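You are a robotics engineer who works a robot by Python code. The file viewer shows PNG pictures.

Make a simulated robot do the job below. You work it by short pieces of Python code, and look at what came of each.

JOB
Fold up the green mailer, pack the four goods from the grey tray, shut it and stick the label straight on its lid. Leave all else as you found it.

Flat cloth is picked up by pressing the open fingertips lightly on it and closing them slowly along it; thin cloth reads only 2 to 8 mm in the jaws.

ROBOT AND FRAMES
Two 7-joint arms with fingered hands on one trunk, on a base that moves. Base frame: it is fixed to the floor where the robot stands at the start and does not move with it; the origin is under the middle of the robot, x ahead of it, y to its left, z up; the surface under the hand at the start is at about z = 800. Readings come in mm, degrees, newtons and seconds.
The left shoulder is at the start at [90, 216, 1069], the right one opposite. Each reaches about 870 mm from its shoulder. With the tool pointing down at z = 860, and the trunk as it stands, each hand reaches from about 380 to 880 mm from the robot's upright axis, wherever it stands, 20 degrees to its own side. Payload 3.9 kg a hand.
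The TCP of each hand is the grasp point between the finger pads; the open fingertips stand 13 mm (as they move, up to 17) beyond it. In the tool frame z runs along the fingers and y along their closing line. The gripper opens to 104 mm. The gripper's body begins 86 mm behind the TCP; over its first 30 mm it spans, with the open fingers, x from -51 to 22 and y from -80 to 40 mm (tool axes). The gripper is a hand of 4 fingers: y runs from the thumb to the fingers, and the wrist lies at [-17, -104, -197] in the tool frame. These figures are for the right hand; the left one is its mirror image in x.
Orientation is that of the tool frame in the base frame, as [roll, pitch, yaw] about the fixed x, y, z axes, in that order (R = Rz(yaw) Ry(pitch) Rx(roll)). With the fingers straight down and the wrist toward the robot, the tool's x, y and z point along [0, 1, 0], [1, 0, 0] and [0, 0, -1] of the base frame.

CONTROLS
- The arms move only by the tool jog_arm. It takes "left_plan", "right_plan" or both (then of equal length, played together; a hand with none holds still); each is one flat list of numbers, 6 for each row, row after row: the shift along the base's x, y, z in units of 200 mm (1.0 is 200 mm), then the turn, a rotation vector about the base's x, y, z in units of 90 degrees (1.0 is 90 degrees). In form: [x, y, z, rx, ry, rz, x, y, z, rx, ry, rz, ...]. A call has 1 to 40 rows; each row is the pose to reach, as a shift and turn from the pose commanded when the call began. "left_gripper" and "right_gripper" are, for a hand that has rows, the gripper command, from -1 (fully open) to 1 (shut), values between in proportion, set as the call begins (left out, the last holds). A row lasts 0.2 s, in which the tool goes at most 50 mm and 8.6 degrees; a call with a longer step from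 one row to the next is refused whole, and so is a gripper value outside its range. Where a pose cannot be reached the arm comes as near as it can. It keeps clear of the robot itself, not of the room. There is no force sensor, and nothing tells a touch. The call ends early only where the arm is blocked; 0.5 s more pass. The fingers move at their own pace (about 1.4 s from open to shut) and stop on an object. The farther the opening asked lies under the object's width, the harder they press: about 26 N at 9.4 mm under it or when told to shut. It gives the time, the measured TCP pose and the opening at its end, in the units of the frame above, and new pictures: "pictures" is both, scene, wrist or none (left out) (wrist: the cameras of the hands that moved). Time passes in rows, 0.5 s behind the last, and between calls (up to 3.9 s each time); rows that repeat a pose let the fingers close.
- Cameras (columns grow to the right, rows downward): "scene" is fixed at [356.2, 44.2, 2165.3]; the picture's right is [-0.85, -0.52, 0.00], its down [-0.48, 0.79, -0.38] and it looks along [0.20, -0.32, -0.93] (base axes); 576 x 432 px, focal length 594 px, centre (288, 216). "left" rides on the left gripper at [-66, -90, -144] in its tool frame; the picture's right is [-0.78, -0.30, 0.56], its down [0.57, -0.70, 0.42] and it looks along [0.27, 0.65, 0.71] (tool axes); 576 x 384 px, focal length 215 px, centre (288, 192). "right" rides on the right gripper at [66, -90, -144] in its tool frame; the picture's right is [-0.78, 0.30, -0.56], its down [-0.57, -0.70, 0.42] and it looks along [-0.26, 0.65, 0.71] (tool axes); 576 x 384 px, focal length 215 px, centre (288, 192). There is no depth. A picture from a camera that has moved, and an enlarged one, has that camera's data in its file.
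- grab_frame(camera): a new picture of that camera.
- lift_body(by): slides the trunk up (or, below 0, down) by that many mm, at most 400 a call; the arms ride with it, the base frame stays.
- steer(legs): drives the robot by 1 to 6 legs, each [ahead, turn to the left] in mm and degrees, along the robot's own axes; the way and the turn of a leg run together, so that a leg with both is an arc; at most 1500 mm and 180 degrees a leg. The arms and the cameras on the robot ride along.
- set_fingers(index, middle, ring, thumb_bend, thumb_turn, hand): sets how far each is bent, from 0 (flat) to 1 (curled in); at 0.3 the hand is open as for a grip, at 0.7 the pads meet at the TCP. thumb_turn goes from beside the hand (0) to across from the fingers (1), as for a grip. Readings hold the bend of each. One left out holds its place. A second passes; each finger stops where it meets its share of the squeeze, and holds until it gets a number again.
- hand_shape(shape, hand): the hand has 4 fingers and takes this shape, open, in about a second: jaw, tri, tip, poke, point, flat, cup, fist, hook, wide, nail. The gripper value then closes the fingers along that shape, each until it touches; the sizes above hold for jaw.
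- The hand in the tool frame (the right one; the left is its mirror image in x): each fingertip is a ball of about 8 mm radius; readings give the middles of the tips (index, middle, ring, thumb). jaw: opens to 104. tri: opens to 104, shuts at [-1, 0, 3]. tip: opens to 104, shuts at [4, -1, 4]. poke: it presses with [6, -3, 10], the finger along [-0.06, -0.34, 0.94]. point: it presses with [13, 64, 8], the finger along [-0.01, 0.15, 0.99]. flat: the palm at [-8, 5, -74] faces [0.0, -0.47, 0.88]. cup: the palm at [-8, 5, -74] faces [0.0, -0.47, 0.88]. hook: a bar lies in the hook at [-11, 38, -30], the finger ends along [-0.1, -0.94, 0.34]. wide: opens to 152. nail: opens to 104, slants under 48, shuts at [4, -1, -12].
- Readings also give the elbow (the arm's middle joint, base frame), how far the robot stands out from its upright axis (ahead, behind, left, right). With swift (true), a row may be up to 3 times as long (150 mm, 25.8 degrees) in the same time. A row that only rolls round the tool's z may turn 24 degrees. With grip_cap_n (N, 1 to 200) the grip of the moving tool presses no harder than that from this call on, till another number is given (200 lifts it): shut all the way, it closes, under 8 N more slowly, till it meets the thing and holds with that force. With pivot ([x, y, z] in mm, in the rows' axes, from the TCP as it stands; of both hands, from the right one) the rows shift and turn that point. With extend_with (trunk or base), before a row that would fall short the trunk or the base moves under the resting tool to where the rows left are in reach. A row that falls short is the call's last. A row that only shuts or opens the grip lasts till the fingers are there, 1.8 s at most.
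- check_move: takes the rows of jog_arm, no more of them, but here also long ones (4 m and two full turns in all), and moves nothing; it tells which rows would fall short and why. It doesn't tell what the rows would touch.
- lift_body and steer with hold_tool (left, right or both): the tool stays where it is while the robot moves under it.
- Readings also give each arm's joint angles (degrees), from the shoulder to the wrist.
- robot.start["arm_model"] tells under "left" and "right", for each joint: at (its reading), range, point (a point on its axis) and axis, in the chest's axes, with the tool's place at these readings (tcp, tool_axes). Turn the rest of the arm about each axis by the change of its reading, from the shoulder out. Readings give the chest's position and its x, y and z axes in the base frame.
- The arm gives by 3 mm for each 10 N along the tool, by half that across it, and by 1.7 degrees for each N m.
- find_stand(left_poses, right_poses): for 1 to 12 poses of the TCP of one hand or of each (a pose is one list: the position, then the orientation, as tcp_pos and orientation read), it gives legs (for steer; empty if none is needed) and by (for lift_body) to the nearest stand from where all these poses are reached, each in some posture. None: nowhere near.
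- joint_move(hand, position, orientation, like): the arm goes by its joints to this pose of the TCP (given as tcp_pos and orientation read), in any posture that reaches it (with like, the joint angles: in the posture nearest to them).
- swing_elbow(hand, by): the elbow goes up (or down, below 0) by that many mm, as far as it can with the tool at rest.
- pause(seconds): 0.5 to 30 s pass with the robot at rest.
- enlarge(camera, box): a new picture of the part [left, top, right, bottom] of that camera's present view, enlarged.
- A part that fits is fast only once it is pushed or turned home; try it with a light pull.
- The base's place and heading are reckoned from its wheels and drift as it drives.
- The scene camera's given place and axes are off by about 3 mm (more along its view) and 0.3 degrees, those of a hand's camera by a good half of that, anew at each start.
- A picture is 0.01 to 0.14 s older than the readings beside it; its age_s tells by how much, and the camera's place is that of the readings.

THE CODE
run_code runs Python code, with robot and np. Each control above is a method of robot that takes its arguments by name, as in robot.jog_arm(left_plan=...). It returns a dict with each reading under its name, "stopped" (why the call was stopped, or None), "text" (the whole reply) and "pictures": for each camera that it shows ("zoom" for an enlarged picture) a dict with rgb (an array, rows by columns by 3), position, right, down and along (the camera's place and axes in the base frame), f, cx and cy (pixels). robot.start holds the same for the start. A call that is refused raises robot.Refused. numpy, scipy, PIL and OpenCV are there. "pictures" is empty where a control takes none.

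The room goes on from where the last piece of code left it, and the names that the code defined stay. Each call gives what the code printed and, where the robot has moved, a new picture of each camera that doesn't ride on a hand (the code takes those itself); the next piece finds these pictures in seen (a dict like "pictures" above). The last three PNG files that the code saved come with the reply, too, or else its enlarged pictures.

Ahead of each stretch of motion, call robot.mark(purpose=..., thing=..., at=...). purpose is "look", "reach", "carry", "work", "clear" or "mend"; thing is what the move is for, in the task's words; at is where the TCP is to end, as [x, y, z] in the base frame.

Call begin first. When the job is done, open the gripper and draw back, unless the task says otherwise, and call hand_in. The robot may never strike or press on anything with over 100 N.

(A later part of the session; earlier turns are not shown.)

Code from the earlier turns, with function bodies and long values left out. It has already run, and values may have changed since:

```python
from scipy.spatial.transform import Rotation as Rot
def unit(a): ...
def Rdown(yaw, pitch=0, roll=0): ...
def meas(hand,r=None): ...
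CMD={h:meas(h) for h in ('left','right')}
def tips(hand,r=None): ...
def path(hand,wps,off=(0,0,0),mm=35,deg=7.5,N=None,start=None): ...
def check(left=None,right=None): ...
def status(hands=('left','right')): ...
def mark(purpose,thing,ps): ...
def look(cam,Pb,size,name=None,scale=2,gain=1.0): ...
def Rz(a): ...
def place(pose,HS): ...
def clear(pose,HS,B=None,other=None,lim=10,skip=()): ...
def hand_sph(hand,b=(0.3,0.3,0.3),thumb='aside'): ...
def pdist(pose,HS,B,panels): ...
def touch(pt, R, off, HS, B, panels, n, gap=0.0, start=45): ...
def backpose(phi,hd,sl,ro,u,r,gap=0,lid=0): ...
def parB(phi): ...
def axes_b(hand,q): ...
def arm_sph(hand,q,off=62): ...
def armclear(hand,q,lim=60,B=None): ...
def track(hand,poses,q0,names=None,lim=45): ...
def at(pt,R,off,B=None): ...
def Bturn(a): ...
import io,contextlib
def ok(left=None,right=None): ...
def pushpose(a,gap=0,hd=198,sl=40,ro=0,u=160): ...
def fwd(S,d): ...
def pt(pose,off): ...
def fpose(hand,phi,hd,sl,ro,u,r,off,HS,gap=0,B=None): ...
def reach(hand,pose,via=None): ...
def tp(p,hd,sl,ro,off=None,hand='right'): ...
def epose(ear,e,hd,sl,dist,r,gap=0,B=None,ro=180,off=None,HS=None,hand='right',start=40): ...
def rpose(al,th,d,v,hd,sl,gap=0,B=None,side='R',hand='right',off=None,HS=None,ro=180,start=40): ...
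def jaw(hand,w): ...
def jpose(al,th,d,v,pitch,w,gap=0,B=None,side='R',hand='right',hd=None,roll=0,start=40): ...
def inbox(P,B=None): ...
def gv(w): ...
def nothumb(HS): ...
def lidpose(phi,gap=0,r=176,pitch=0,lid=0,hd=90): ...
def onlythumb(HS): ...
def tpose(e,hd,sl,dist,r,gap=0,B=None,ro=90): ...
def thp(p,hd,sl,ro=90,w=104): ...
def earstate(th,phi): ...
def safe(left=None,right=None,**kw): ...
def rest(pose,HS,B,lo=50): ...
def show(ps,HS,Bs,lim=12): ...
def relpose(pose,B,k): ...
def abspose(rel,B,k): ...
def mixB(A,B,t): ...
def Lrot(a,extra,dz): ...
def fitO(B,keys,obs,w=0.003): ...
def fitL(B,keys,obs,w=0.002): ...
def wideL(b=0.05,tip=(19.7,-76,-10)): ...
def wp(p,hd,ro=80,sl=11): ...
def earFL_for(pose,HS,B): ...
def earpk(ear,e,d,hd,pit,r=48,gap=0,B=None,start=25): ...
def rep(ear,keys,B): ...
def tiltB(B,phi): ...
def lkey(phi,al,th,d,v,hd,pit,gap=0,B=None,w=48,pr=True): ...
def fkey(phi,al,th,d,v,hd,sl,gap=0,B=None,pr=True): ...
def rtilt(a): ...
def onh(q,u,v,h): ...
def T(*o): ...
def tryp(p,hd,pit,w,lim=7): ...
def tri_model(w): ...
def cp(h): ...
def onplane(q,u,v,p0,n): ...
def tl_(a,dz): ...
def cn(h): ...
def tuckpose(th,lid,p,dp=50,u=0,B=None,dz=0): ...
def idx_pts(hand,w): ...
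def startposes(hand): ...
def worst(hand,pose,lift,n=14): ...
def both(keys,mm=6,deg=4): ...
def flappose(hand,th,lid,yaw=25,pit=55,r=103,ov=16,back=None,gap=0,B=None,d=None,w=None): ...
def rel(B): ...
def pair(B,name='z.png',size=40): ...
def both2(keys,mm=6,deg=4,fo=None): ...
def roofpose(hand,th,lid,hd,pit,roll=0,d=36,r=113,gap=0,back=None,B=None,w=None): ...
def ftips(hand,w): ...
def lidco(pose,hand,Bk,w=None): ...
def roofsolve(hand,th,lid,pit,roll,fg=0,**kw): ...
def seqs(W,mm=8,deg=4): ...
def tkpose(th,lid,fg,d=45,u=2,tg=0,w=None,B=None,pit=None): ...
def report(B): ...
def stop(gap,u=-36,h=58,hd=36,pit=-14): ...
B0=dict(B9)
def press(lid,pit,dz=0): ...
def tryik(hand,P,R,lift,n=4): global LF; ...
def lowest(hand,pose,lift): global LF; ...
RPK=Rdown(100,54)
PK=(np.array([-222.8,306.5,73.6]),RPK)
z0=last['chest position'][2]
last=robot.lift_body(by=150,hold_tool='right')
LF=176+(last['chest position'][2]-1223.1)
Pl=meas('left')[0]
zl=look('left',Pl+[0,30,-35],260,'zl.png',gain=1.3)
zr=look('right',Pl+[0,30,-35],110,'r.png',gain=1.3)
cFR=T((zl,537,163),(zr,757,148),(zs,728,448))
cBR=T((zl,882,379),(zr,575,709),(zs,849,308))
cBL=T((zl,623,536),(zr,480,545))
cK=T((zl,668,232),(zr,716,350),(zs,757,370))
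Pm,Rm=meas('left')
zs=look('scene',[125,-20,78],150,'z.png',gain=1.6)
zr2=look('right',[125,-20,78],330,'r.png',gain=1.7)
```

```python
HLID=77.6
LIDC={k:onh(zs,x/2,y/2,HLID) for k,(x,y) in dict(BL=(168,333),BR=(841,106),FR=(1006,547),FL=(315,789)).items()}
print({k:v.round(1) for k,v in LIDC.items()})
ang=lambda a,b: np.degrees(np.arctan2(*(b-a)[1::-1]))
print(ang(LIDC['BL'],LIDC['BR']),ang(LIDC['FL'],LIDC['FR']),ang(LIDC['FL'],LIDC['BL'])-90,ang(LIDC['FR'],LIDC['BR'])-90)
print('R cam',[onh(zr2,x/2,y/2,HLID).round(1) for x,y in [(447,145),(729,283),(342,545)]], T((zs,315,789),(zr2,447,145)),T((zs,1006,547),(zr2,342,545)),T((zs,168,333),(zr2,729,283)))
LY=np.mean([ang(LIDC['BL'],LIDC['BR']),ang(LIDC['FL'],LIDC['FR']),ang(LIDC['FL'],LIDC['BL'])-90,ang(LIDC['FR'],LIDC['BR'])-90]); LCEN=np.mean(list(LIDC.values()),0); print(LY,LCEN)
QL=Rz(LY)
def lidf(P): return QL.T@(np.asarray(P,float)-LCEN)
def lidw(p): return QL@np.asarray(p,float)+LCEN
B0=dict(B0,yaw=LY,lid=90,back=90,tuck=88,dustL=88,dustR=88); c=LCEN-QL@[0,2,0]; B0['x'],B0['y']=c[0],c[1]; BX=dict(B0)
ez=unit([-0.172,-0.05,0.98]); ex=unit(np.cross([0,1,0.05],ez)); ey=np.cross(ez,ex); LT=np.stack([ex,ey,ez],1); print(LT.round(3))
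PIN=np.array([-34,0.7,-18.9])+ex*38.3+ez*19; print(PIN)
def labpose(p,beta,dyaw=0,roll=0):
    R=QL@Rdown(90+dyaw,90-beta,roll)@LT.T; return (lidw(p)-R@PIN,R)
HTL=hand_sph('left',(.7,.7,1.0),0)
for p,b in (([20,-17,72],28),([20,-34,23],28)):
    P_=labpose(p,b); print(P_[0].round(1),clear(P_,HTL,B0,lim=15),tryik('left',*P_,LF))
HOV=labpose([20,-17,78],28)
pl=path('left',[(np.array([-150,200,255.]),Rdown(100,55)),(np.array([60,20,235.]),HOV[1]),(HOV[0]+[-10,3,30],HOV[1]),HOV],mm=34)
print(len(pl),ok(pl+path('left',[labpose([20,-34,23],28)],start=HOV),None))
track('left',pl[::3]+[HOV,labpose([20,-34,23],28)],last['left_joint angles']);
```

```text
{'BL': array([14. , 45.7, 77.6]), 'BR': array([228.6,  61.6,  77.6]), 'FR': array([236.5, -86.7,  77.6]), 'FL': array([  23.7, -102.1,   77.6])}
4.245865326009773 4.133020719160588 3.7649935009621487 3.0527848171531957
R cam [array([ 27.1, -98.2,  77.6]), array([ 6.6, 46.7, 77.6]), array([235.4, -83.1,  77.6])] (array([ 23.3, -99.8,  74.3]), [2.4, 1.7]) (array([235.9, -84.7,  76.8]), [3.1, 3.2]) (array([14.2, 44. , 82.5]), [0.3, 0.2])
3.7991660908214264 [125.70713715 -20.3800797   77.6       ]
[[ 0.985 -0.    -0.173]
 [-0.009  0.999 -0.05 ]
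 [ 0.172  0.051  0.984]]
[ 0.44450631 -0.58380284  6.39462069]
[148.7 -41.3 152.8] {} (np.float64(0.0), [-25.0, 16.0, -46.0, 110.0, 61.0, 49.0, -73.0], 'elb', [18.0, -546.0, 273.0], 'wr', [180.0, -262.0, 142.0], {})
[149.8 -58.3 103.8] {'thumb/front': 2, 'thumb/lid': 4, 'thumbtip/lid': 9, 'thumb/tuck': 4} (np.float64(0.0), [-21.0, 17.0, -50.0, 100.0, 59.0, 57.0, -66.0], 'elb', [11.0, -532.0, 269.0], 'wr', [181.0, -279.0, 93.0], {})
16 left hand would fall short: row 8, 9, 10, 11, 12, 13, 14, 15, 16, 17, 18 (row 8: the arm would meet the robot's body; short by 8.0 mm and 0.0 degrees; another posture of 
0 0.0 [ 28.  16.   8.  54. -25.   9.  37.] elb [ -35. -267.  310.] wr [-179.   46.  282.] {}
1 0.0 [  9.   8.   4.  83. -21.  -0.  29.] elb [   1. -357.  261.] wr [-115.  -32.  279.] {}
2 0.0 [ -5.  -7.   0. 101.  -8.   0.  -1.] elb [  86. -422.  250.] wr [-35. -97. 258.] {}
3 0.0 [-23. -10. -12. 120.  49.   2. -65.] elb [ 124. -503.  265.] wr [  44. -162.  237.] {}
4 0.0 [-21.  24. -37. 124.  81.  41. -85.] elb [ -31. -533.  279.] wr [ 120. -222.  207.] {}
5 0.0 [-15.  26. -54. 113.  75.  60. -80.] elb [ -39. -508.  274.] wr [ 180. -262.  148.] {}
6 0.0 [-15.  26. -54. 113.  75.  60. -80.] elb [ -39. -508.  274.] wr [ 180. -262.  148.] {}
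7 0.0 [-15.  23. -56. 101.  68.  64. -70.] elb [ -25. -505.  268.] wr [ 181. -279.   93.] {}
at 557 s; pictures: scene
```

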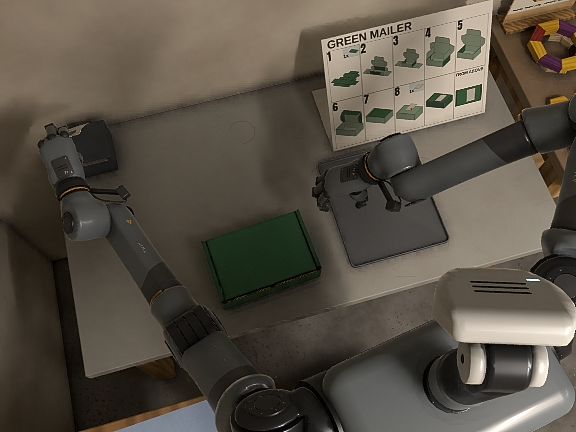

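```python
LAY=labpose([20,-34,25],28)
cands={'a':[(np.array([-170,150,255.]),Rdown(75,50)),(np.array([0,-10,230.]),Rdown(80,55)),(HOV[0]+[-15,0,32],HOV[1]),HOV],
'b':[(np.array([-140,170,255.]),Rdown(65,50)),(np.array([30,10,225.]),Rdown(75,56)),(HOV[0]+[-15,0,32],HOV[1]),HOV],
'c':[(np.array([-200,120,255.]),Rdown(90,54)),(np.array([-60,-30,230.]),Rdown(90,58)),(HOV[0]+[-25,0,32],HOV[1]),HOV]}
for k,w in cands.items():
    pl=path('left',w,mm=34)
    with contextlib.redirect_stdout(io.StringIO()): r=check(pl+path('left',[LAY],start=HOV),None)
    print(k,len(pl),r['text'][:420])
```

```text
a 17 every row is in reach
left fingertips at the last pose, as now bent (base frame): [[588.0, -291.0, 911.0], [596.0, -275.0, 913.0], [548.0, -228.0, 933.0], [586.0, -281.0, 902.0]]
b 17 every row is in reach
left fingertips at the last pose, as now bent (base frame): [[588.0, -291.0, 911.0], [596.0, -275.0, 913.0], [548.0, -228.0, 933.0], [586.0, -281.0, 902.0]]
c 18 every row is in reach
left fingertips at the last pose, as now bent (base frame): [[588.0, -291.0, 911.0], [596.0, -275.0, 913.0], [548.0, -228.0, 933.0], [586.0, -281.0, 902.0]]
at 557 s; pictures: scene
```

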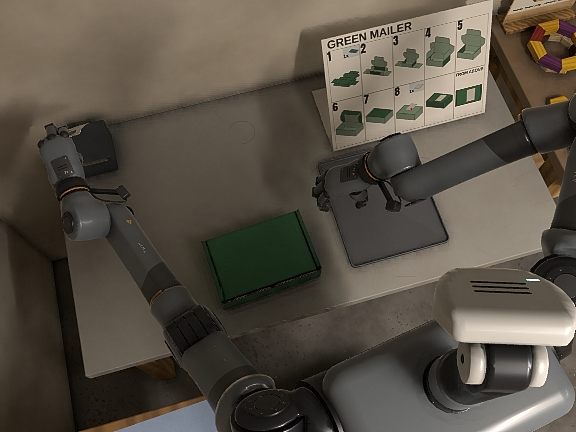

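```python
HOV=labpose([20,-17,80],28)
pl=path('left',[(np.array([-170,150,255.]),Rdown(75,50)),(np.array([0,-10,230.]),Rdown(80,55)),(HOV[0]+[-20,0,32],HOV[1])],mm=32)
pl+=path('left',[(HOV[0]+[-4,0,14],HOV[1]),HOV],start=pl[-1],mm=12)
safe(pl,None)
print(armclear('left',np.array(last['left_joint angles']),70))
zs=look('scene',lidw([20,10,15]),110,'z.png',gain=1.5)
zr=look('right',lidw([20,10,30]),250,'r.png',gain=1.6)
zl=look('left',lidw([20,20,35]),280,'zl.png',gain=1.6)
```

```text
["left joints allow a turn about the tool's z of: [260.0, -50.0]"]
left tcp [150.1 -42.1 161.8] err [ 1.4 -0.8  1. ] rot 0.3 w 1.5 q [-27.  12. -44. 111.  56.  45. -72.] elb [  37. -560.  277.]
   tips [[156.2, -35.0, 164.5], [138.6, -39.1, 168.2], [136.5, -108.1, 185.9], [149.8, -43.3, 155.2]] tool [[-7.2, 5.3, 3.7], [11.1, 7.2, 2.6], [29.7, -5.9, -64.9], [0.0, -6.5, 1.7]] bend [0.71, 0.71, 1.0, 0.69, 1.0]
{}
at 563 s; pictures: scene, z.png, r.png, zl.png
```

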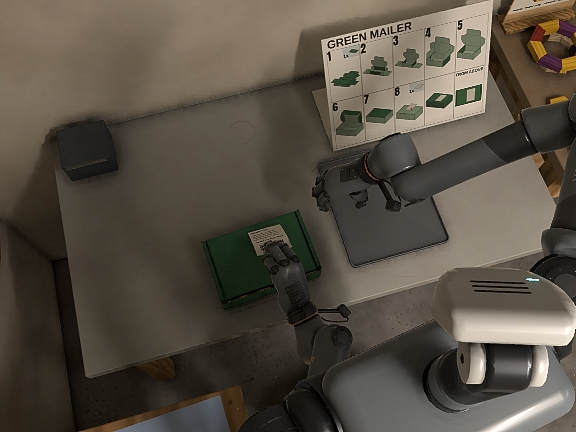

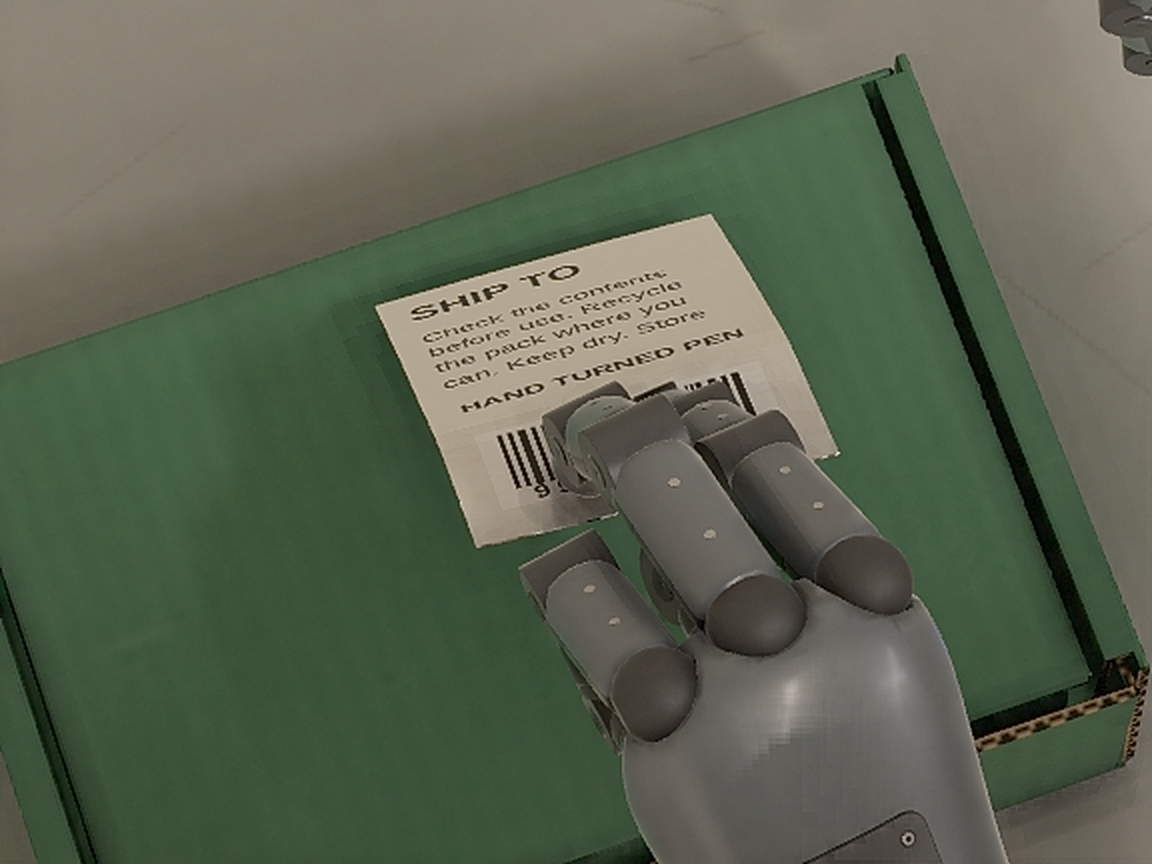

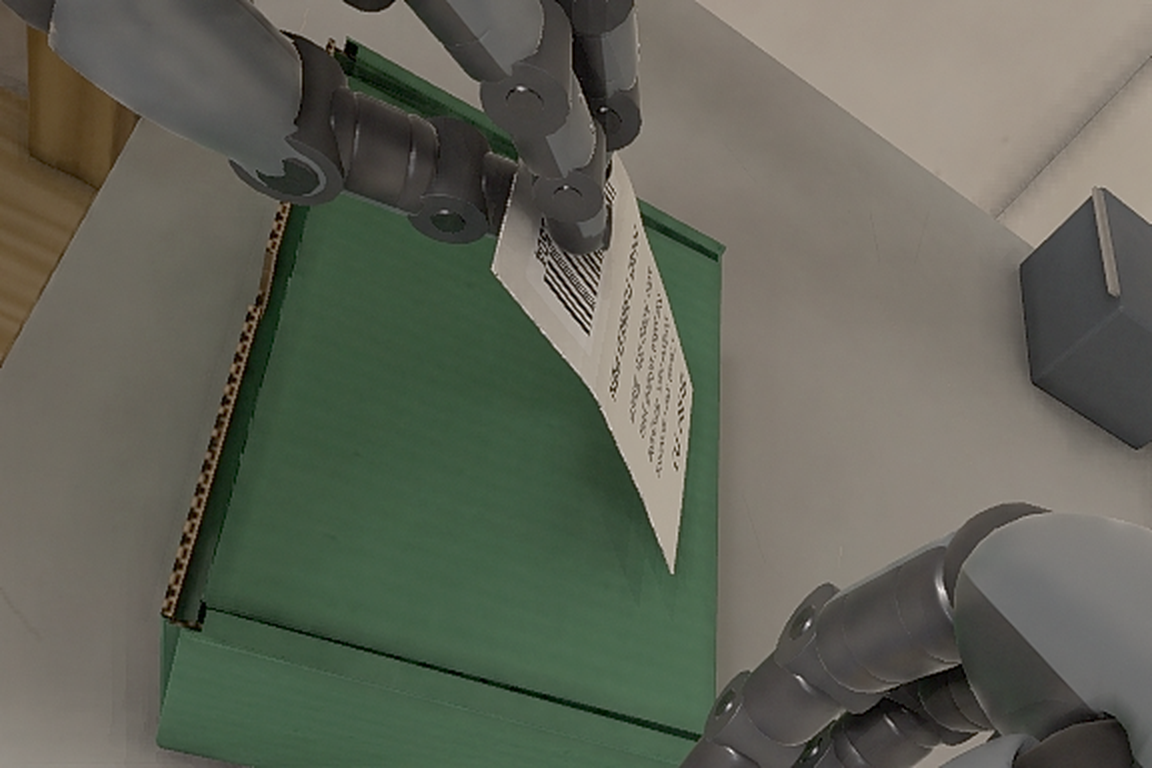

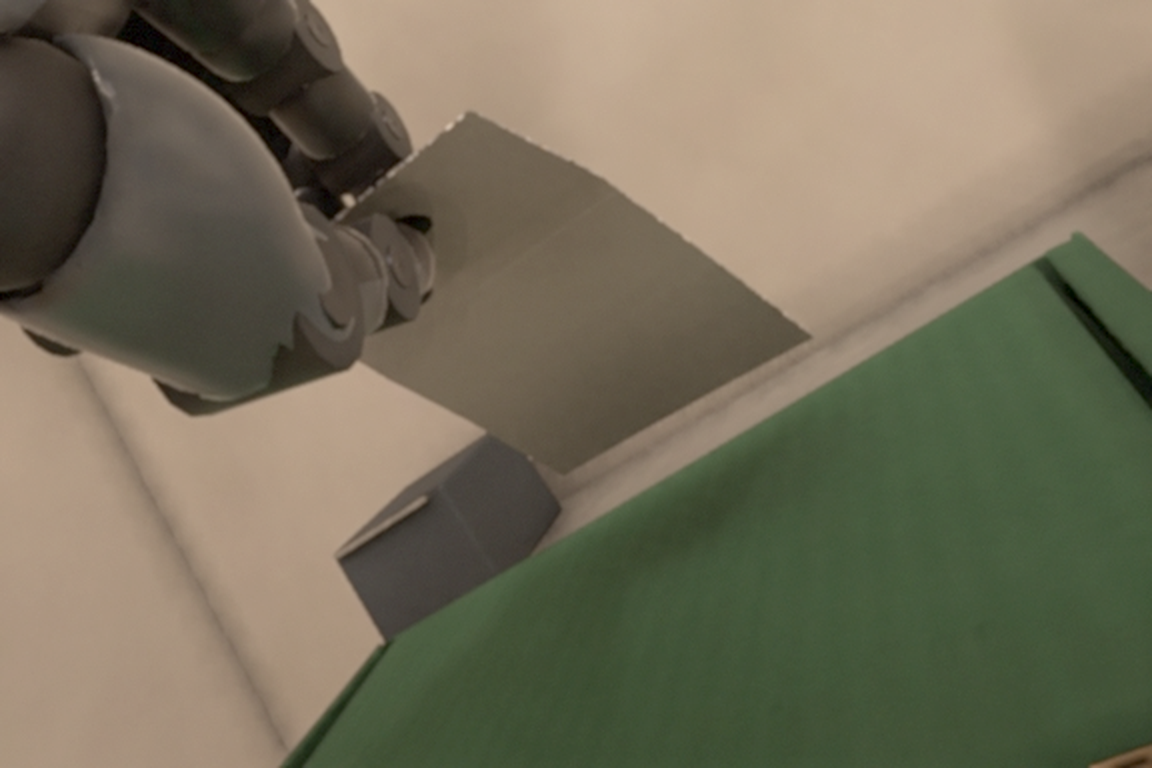

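```python
def tl(*o):
    p,r=T(*o); return lidf(p).round(1),r
C={'BL':tl((zs,375,306),(zr,692,385),(zl,566,473)),'BR':tl((zs,710,214),(zr,673,573),(zl,811,337)),'FR':tl((zs,840,456),(zr,492,271),(zl,469,112)),'K':tl((zs,788,335),(zr,596,393),(zl,604,180))}
for k,v in C.items(): print(k,v)
print('scene+L',tl((zs,375,306),(zl,566,473)),tl((zs,710,214),(zl,811,337)),tl((zs,840,456),(zl,469,112)))
print('scene+R',tl((zs,375,306),(zr,692,385)),tl((zs,710,214),(zr,673,573)),tl((zs,840,456),(zr,492,271)))
print('lid BR corner',tl((zs,863,86),(zl,1033,262)), 'FL at same h',lidf(onh(zs,477/2,547/2,HLID+C['FR'][0][2])).round(1))
print('lid back edge',[lidf(onh(zs,x/2,y/2,HLID)).round(1) for x,y in [(0,365),(863,86),(1088,680)]])
```

```text
BL (array([-14.1,  54.6,  17. ]), [2.4, 3.2, 3.4])
BR (array([61.7, 51.6, 14.1]), [3.4, 2.4, 3.0])
FR (array([ 60.6, -34.6,  88.2]), [3.9, 3.0, 3.8])
K (array([61.4, -0.1, 68. ]), [4.4, 3.6, 4.2])
scene+L (array([-13.4,  54.6,  15.5]), [1.2, 1.0]) (array([62.2, 51.1, 13.4]), [2.6, 2.5]) (array([ 61. , -35.6,  87.7]), [3.0, 3.5])
scene+R (array([-13.2,  53.7,  20.4]), [1.2, 0.8]) (array([63. , 50.4, 17.5]), [1.0, 0.8]) (array([ 61.8, -34.8,  89.7]), [2.4, 2.5])
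lid BR corner (array([107.1,  74.8,  -2.2]), [1.4, 1.5]) FL at same h [-13.9 -29.1  88.2]
lid back edge [array([-94.2,  75.2,   0. ]), array([107.5,  74.1,   0. ]), array([106.1, -72.8,   0. ])]
at 563 s; pictures: none, as the robot has not moved
```

```python
def labpose2(p,beta=28,tw=3.3,dyaw=0.4):
    R=QL@Rdown(90+dyaw,90-beta)@LT.T
    axis=QL@np.array([0,np.cos(np.radians(41)),-np.sin(np.radians(41))])
    R=Rot.from_rotvec(-axis*np.radians(tw)).as_matrix()@R
    return (lidw(p)-R@PIN,R)
A_=labpose([20,-17,80],28); B_=labpose2([20,-17,80])
for n in ('BL','BR'):
    t=A_[1].T@(lidw(C[n][0])-A_[0]); print(n,lidf(B_[0]+B_[1]@t).round(1))
H1=labpose2([16.3,-12,68.5])
safe(path('left',[H1],mm=5),None)
zs=look('scene',lidw([20,10,15]),110,'z.png',gain=1.5)
zr=look('right',lidw([20,10,30]),250,'r.png',gain=1.6)
zl=look('left',lidw([20,20,25]),280,'zl.png',gain=1.6)
```

```text
BL [-14.5  53.1  15.5]
BR [61.4 53.5 15.9]
["left joints allow a turn about the tool's z of: [70.0, -50.0]"]
left tcp [146.9 -35.9 149.8] err [2.1 0.6 0.5] rot 0.3 w 1.5 q [-24.  13. -45. 109.  62.  50. -73.] elb [  28. -543.  269.]
   tips [[152.5, -28.6, 152.7], [135.0, -33.5, 155.6], [135.1, -102.5, 173.5], [147.0, -37.2, 143.2]] tool [[-7.2, 5.3, 3.7], [11.1, 7.2, 2.6], [29.7, -5.9, -64.9], [0.0, -6.5, 1.7]] bend [0.71, 0.71, 1.0, 0.69, 1.0]
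at 564 s; pictures: scene, z.png, r.png, zl.png
```

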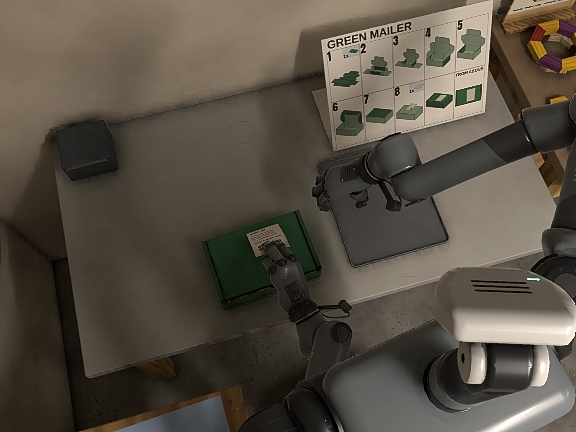

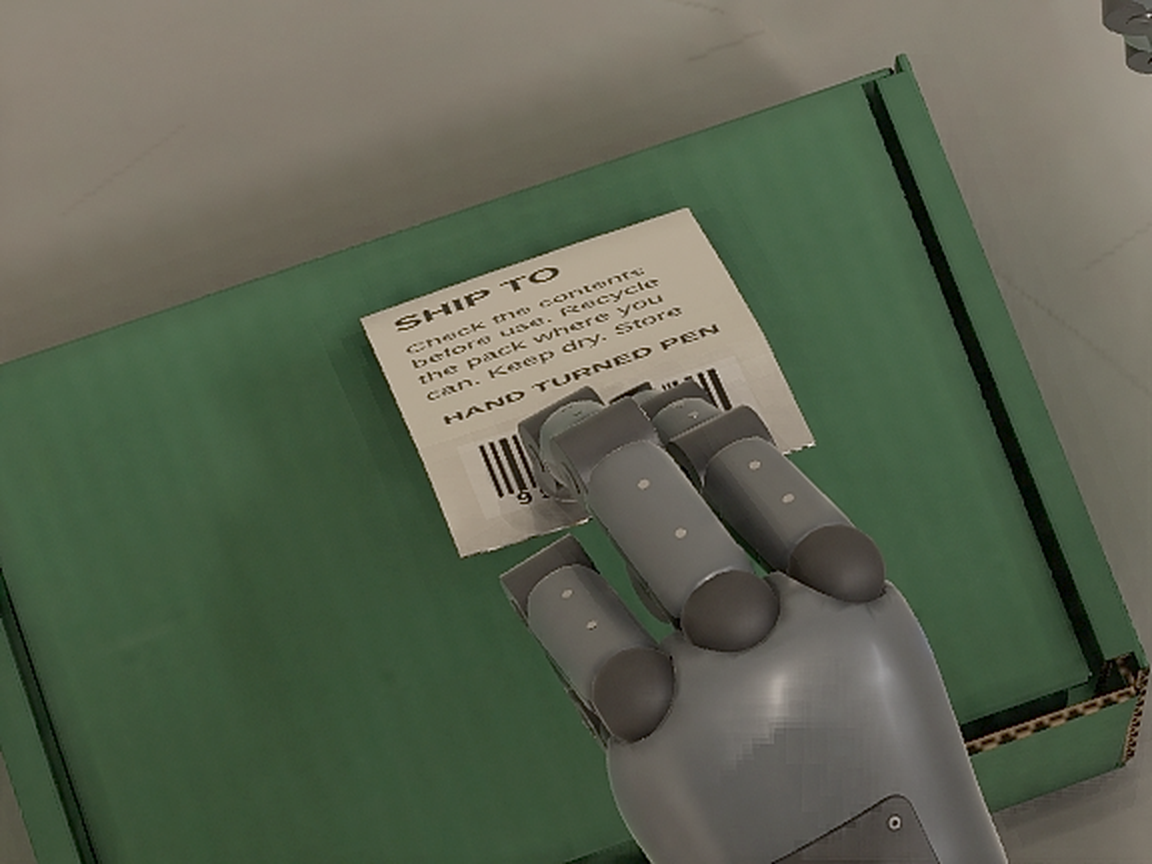

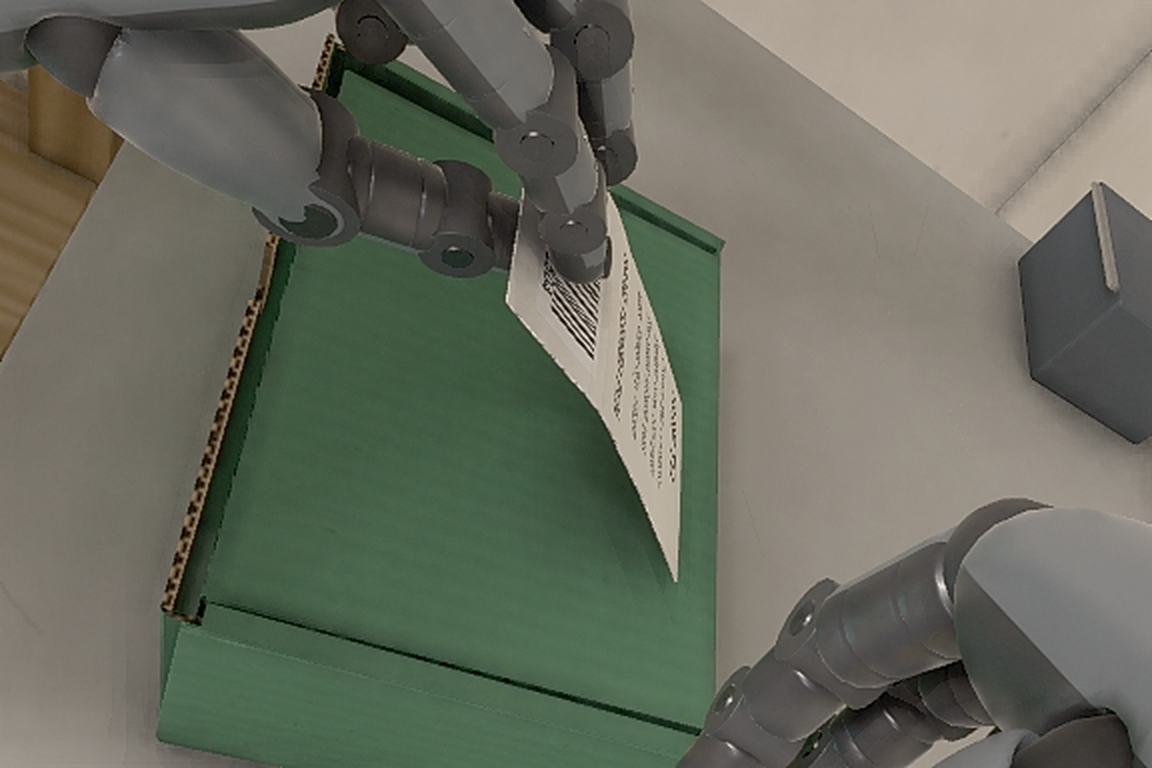

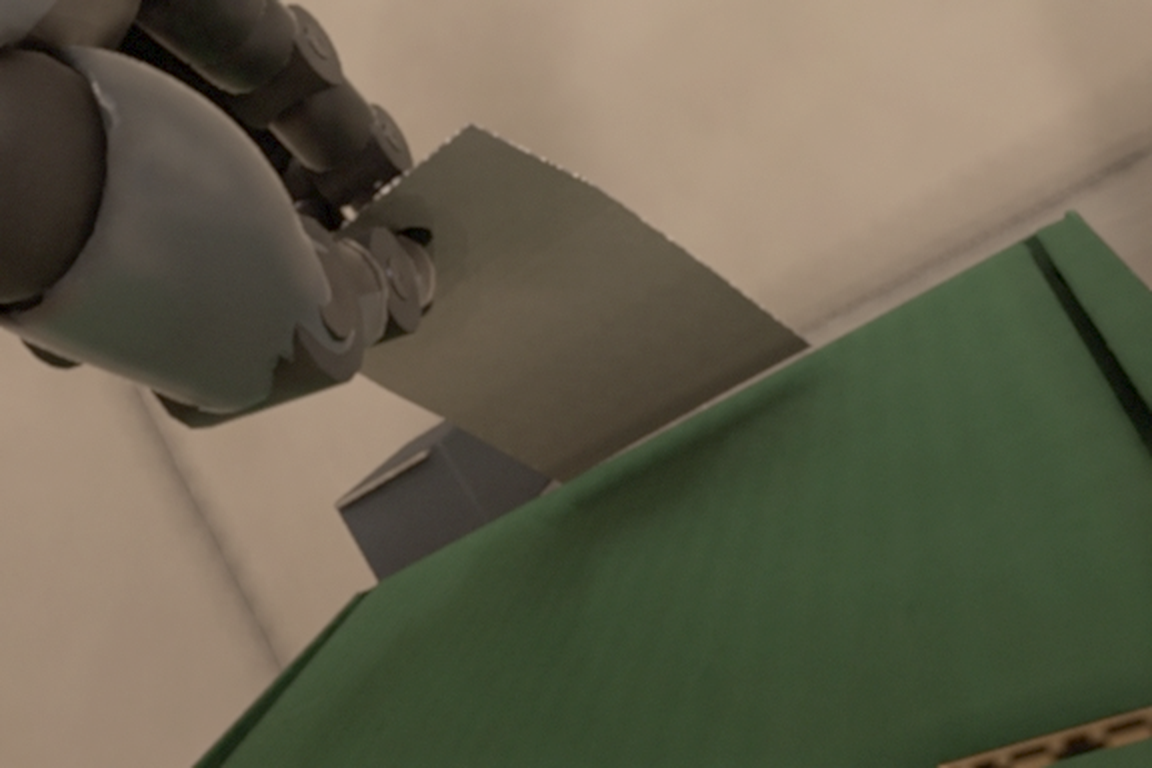

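```python
C={'BL':tl((zs,361,319),(zr,683,403),(zl,565,484)),'BR':tl((zs,688,208),(zr,677,581),(zl,808,345)),'FR':tl((zs,816,444),(zr,507,302),(zl,471,123))}
for k,v in C.items(): print(k,v)
for h in (3,5): print(h,[lidf(onh(zs,x/2,y/2,HLID+h)).round(1) for x,y in [(361,319),(688,208)]])
print('FL',lidf(onh(zs,461/2,557/2,HLID+C['FR'][0][2])).round(1),lidf(onh(zs,816/2,444/2,HLID+C['FR'][0][2])).round(1))
```

```text
BL (array([-17.9,  57.9,   3.5]), [3.9, 4.4, 5.0])
BR (array([58.1, 57.8,  4.7]), [4.7, 3.3, 4.3])
FR (array([ 57.5, -28. ,  78.7]), [4.7, 3.5, 4.8])
3 [array([-16.1,  57.7,   3. ]), array([60.5, 58.4,  3. ])]
5 [array([-16.2,  57. ,   5. ]), array([60.2, 57.6,  5. ])]
FL [-17.1 -26.9  78.7] [ 59.5 -28.2  78.7]
at 564 s; pictures: none, as the robot has not moved
```

```python
ks=[labpose2([15.3,v,H]) for H,v in ((64,-13.2),(57,-19),(50,-23),(38,-28.6),(27,-32))]
pl=path('left',ks,mm=6)
FM=np.array([-10.7,36.1,3.7])
RR=QL@Rdown(178,-14)
def rp(u,v,h,R=None):
    R=RR if R is None else R; return (lidw([u,v,h+8.3])-R@FM,R)
pr=path('right',[rp(100,34,26)],N=len(pl))
print(len(pl),len(pr),clear(pl[-1],HTL,B0,lim=12),clear(rp(20,34,0),jaw('right',56)[0],B0,lim=12,other=(pl[-1],HTL)))
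print([lidf(rp(20,34,0)[0]+RR@np.array(t)).round(1) for t in last['right_fingertips']])
mark('carry','label',pl)
safe(pl,pr)
zs=look('scene',lidw([20,10,5]),110,'z.png',gain=1.5)
zr=look('right',lidw([20,10,10]),260,'r.png',gain=1.6)
zl=look('left',lidw([20,20,10]),280,'zl.png',gain=1.6)
```

```text
8 8 {'thumb/front': 6, 'thumb/lid': 9, 'thumb/tuck': 9} {'ringtip/back': 9, 'index/lid': 6, 'indextip/lid': 0, 'middle/lid': 4, 'middletip/lid': 0, 'ring/lid': 7, 'ringtip/lid': 2, 'index/hand': 9}
[array([19.9, 13.2,  8.7]), array([20. , 34. ,  8.3]), array([20.2, 56.2, 10.6]), array([89. , 21.3, 26.5])]
["left joints allow a turn about the tool's z of: [100.0, -60.0]", "right joints allow a turn about the tool's z of: [0.0, 0.0]"]
left tcp [146.  -56.3 109.5] err [0.9 0.2 1.7] rot 0.4 w 1.5 q [-23.  14. -48. 102.  59.  56. -67.] elb [  25. -540.  267.]
   tips [[151.6, -49.0, 112.4], [134.1, -53.9, 115.3], [134.3, -122.9, 133.3], [146.1, -57.6, 102.9]] tool [[-7.2, 5.3, 3.7], [11.1, 7.2, 2.6], [29.7, -5.9, -64.9], [0.0, -6.5, 1.7]] bend [0.71, 0.71, 1.0, 0.69, 1.0]
right tcp [258.2   8.7 125.7] err [ 0.5 -1.9  1.5] rot 0.7 w 55.7 q [  94.   42. -120.  107.   91.  -22.   -6.] elb [544. -69. 589.]
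   tips [[225.2, -2.7, 113.4], [223.8, 18.1, 113.0], [222.4, 40.2, 115.3], [293.3, 10.4, 132.0]] tool [[10.1, 35.4, 3.5], [-10.7, 36.1, 3.7], [-32.9, 36.1, 1.3], [-0.4, -35.6, 2.8]] bend [0.49, 0.48, 0.49, 0.49, 1.0]
at 566 s; pictures: scene, z.png, r.png, zl.png
```

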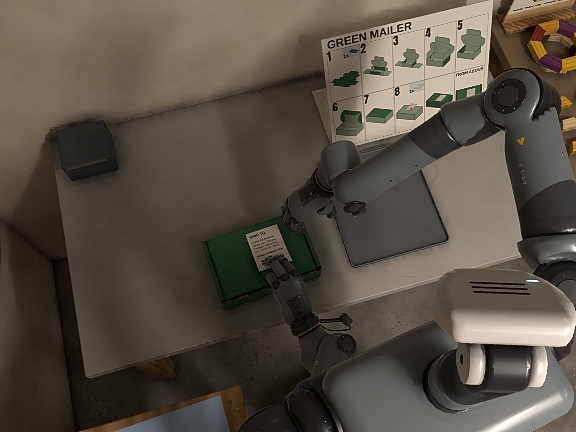

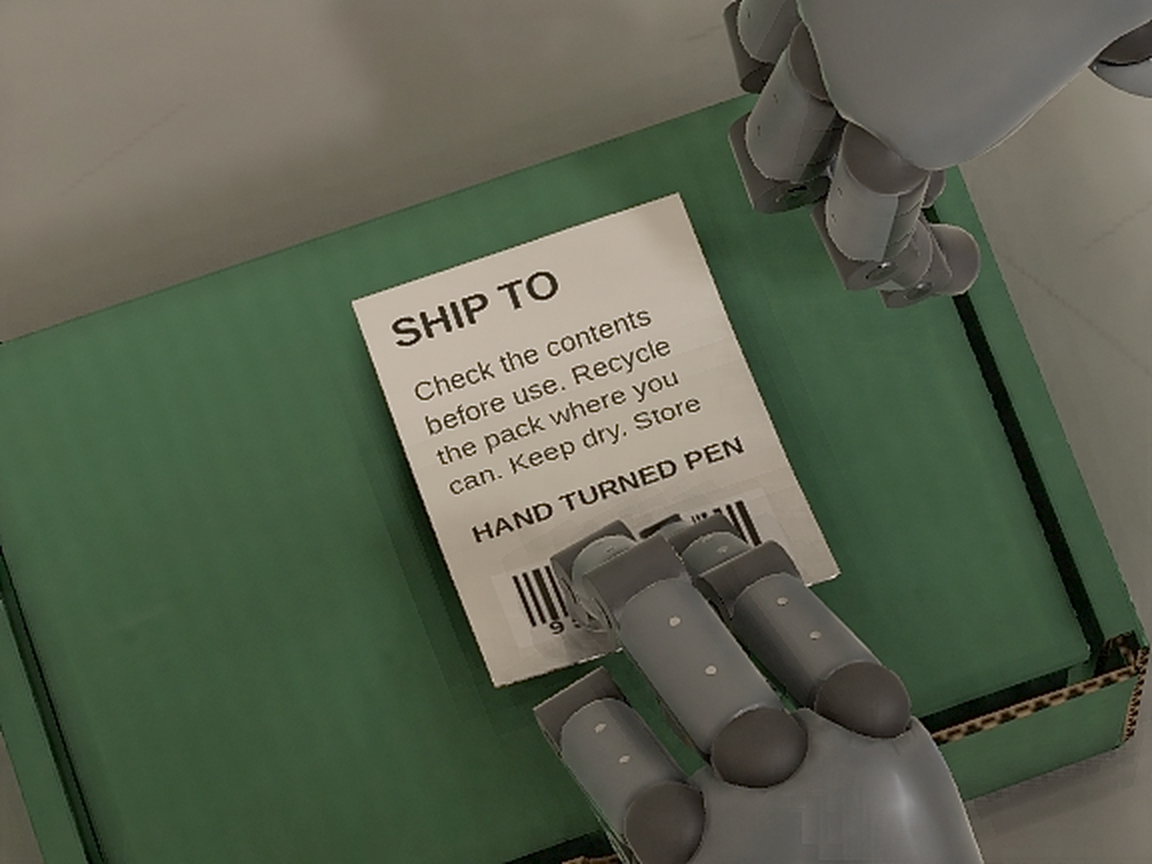

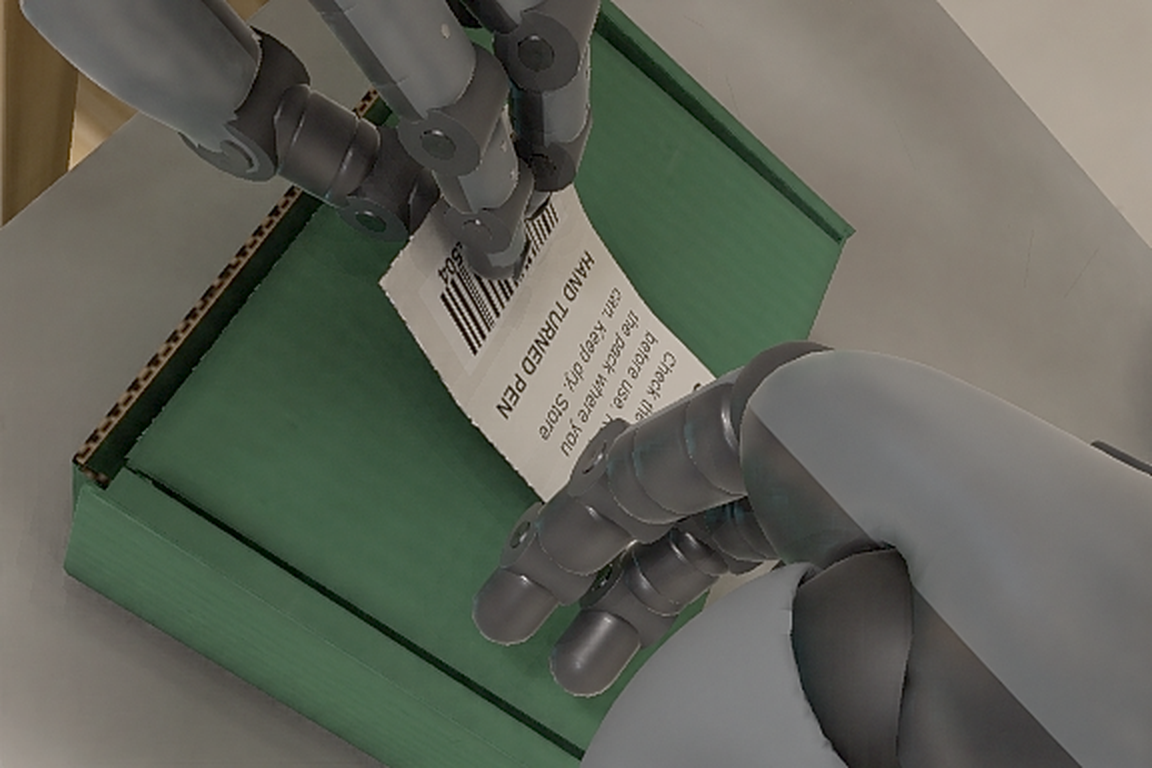

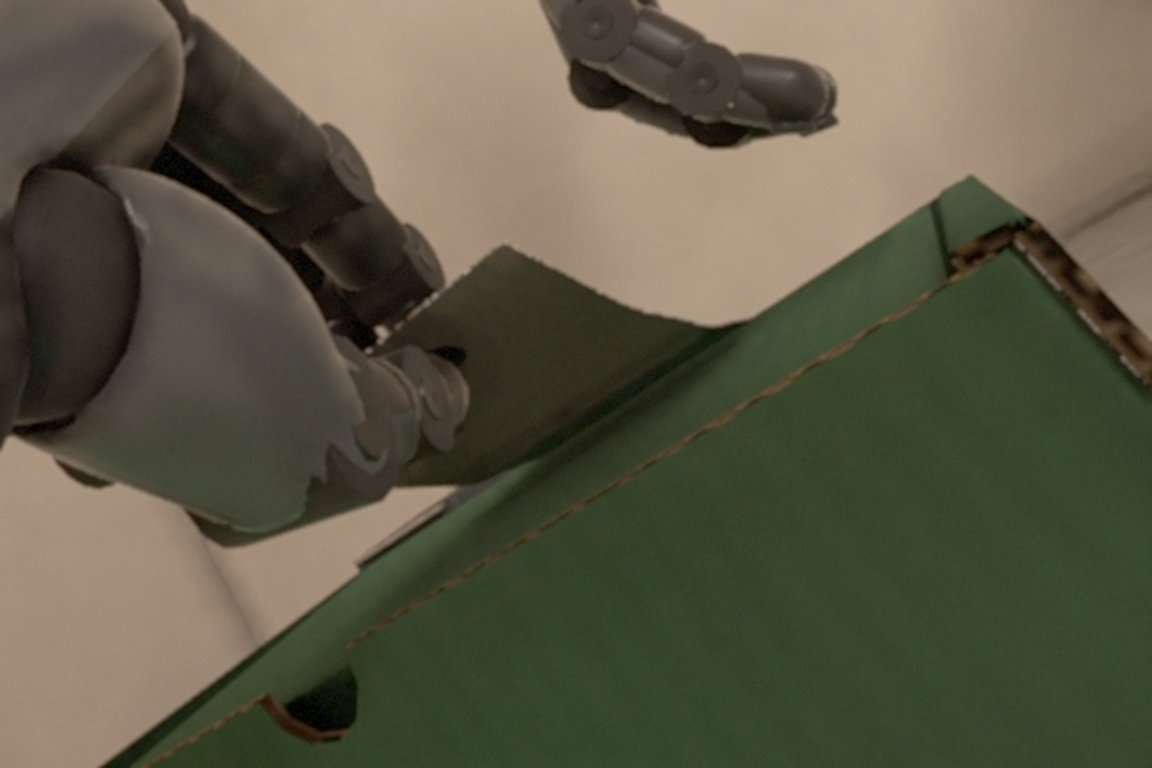

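```python
a=[lidf(onh(zs,x/2,y/2,HLID+0.5)) for x,y in [(352,301),(679,193)]]; print(np.round(a,1),ang(*a))
b=[lidf(onh(zs,x/2,y/2,HLID)) for x,y in [(0,343),(752,95)]]; print(np.round(b,1),ang(*b))
c=tl((zs,840,574),(zr,380,282),(zl,506,247)); print(c, lidf(onh(zs,496/2,687/2,HLID+c[0][2])).round(1), lidf(onh(zs,840/2,574/2,HLID+c[0][2])).round(1))
RR2=QL@Rdown(178,-14,0)
for hd,ro in ((178,0),(165,0),(165,6),(150,6)):
    Rr=QL@Rdown(hd,-14,ro); p=rp(22,40,0,Rr)
    print(hd,ro,[lidf(p[0]+Rr@np.array(t)).round(1).tolist() for t in last['right_fingertips']],clear(p,jaw('right',56)[0],None,lim=25,other=(CMD['left'],HTL)),ok(None,path('right',[p])))
```

```text
[[-18.   58.7   0.5]
 [ 58.4  58.7   0.5]] -0.02191480488448222
[[-94.1  75.5   0. ]
 [ 81.6  75.6   0. ]] 0.0389048648843657
(array([ 55.4, -48. ,  37.6]), [5.7, 3.5, 4.9]) [-18.3 -47.2  37.6] [ 57.9 -48.1  37.6]
178 0 [[21.9, 19.2, 8.7], [22.0, 40.0, 8.3], [22.2, 62.2, 10.6], [91.0, 27.3, 26.5]] {'index/hand': 14, 'indextip/hand': 21} every row is in reach
165 0 [[17.2, 19.7, 8.7], [22.0, 40.0, 8.3], [27.2, 61.6, 10.6], [86.3, 12.1, 26.5]] {'index/hand': 18, 'indextip/hand': 23} every row is in reach
165 6 [[17.3, 19.9, 10.8], [22.0, 40.0, 8.3], [27.2, 61.7, 8.3], [86.8, 14.0, 27.5]] {'index/hand': 19, 'indextip/hand': 22} every row is in reach
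150 6 [[12.2, 21.8, 10.8], [22.0, 40.0, 8.3], [32.7, 59.6, 8.3], [77.9, -1.9, 27.5]] {'index/hand': 24, 'indextip/hand': 25, 'thumb/hand': 25} every row is in reach
at 566 s; pictures: scene
```

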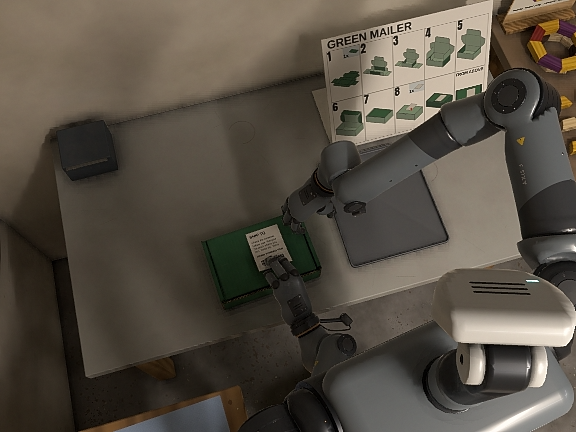

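```python
RR=QL@Rdown(165,-14,2)
pr=path('right',[rp(55,42,22),rp(24,43,12)],mm=22)
pr+=path('right',[rp(21,43,2),rp(21,43,-4.5)],start=pr[-1],mm=4)
mark('work','label',pr)
safe(None,pr)
print([lidf(t).round(1).tolist() for t in tips('right')])
P,R=CMD['left']
pl=[(P+[0,0,2],R),(P+[0,0,4],R)]+path('left',[(P+QL@[0,-25,6],R),(P+QL@[0,-45,12],R)],start=(P+[0,0,4],R),mm=9)
print(ok(pl,None),[clear(p,hand_sph('left',(.65,.65,1.0),13),B0,lim=8) for p in pl])
mark('clear','label',pl)
safe(pl,None,lg=gv(13))
zs=look('scene',lidw([20,0,5]),110,'z.png',gain=1.5)
zr=look('right',lidw([20,-20,5]),300,'r.png',gain=1.6)
zl=look('left',lidw([20,-20,5]),280,'zl.png',gain=1.6)
```

```text
["right joints allow a turn about the tool's z of: [0.0, 0.0]"]
right tcp [174.1   6.1  99.1] err [-1.2 -1.1  5. ] rot 0.7 w 54.4 q [  89.   28. -118.   95.   81.  -22.   19.] elb [481. -61. 551.]
   tips [[140.7, 1.9, 87.0], [143.4, 22.2, 86.8], [146.0, 44.4, 87.6], [208.8, 0.2, 105.2]] tool [[9.8, 34.1, 4.2], [-10.6, 35.0, 3.3], [-32.9, 36.1, 1.3], [-0.4, -35.6, 2.8]] bend [0.5, 0.5, 0.49, 0.49, 1.0]
[[16.5, 21.3, 9.4], [20.5, 41.3, 9.2], [24.6, 63.3, 10.0], [84.3, 15.1, 27.6]]
every row is in reach [{'thumb/front': 6, 'thumb/lid': 7, 'thumb/tuck': 7}, {'thumb/front': 8}, {}, {}, {}, {}, {}, {}]
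["left joints allow a turn about the tool's z of: [120.0, -70.0]"]
left tcp [ 149.9 -101.8  122.2] err [ 1.9 -0.4  2.4] rot 0.4 w 11.1 q [-29.  17. -50. 107.  56.  59. -66.] elb [  18. -572.  284.]
   tips [[156.3, -93.5, 129.7], [137.8, -96.7, 131.3], [138.2, -168.4, 146.0], [149.2, -105.3, 110.9]] tool [[-8.0, 9.8, 2.4], [10.7, 11.3, 3.6], [29.7, -5.9, -64.9], [1.2, -11.6, 2.1]] bend [0.7, 0.68, 1.0, 0.66, 1.0]
at 571 s; pictures: scene, z.png, r.png, zl.png
```

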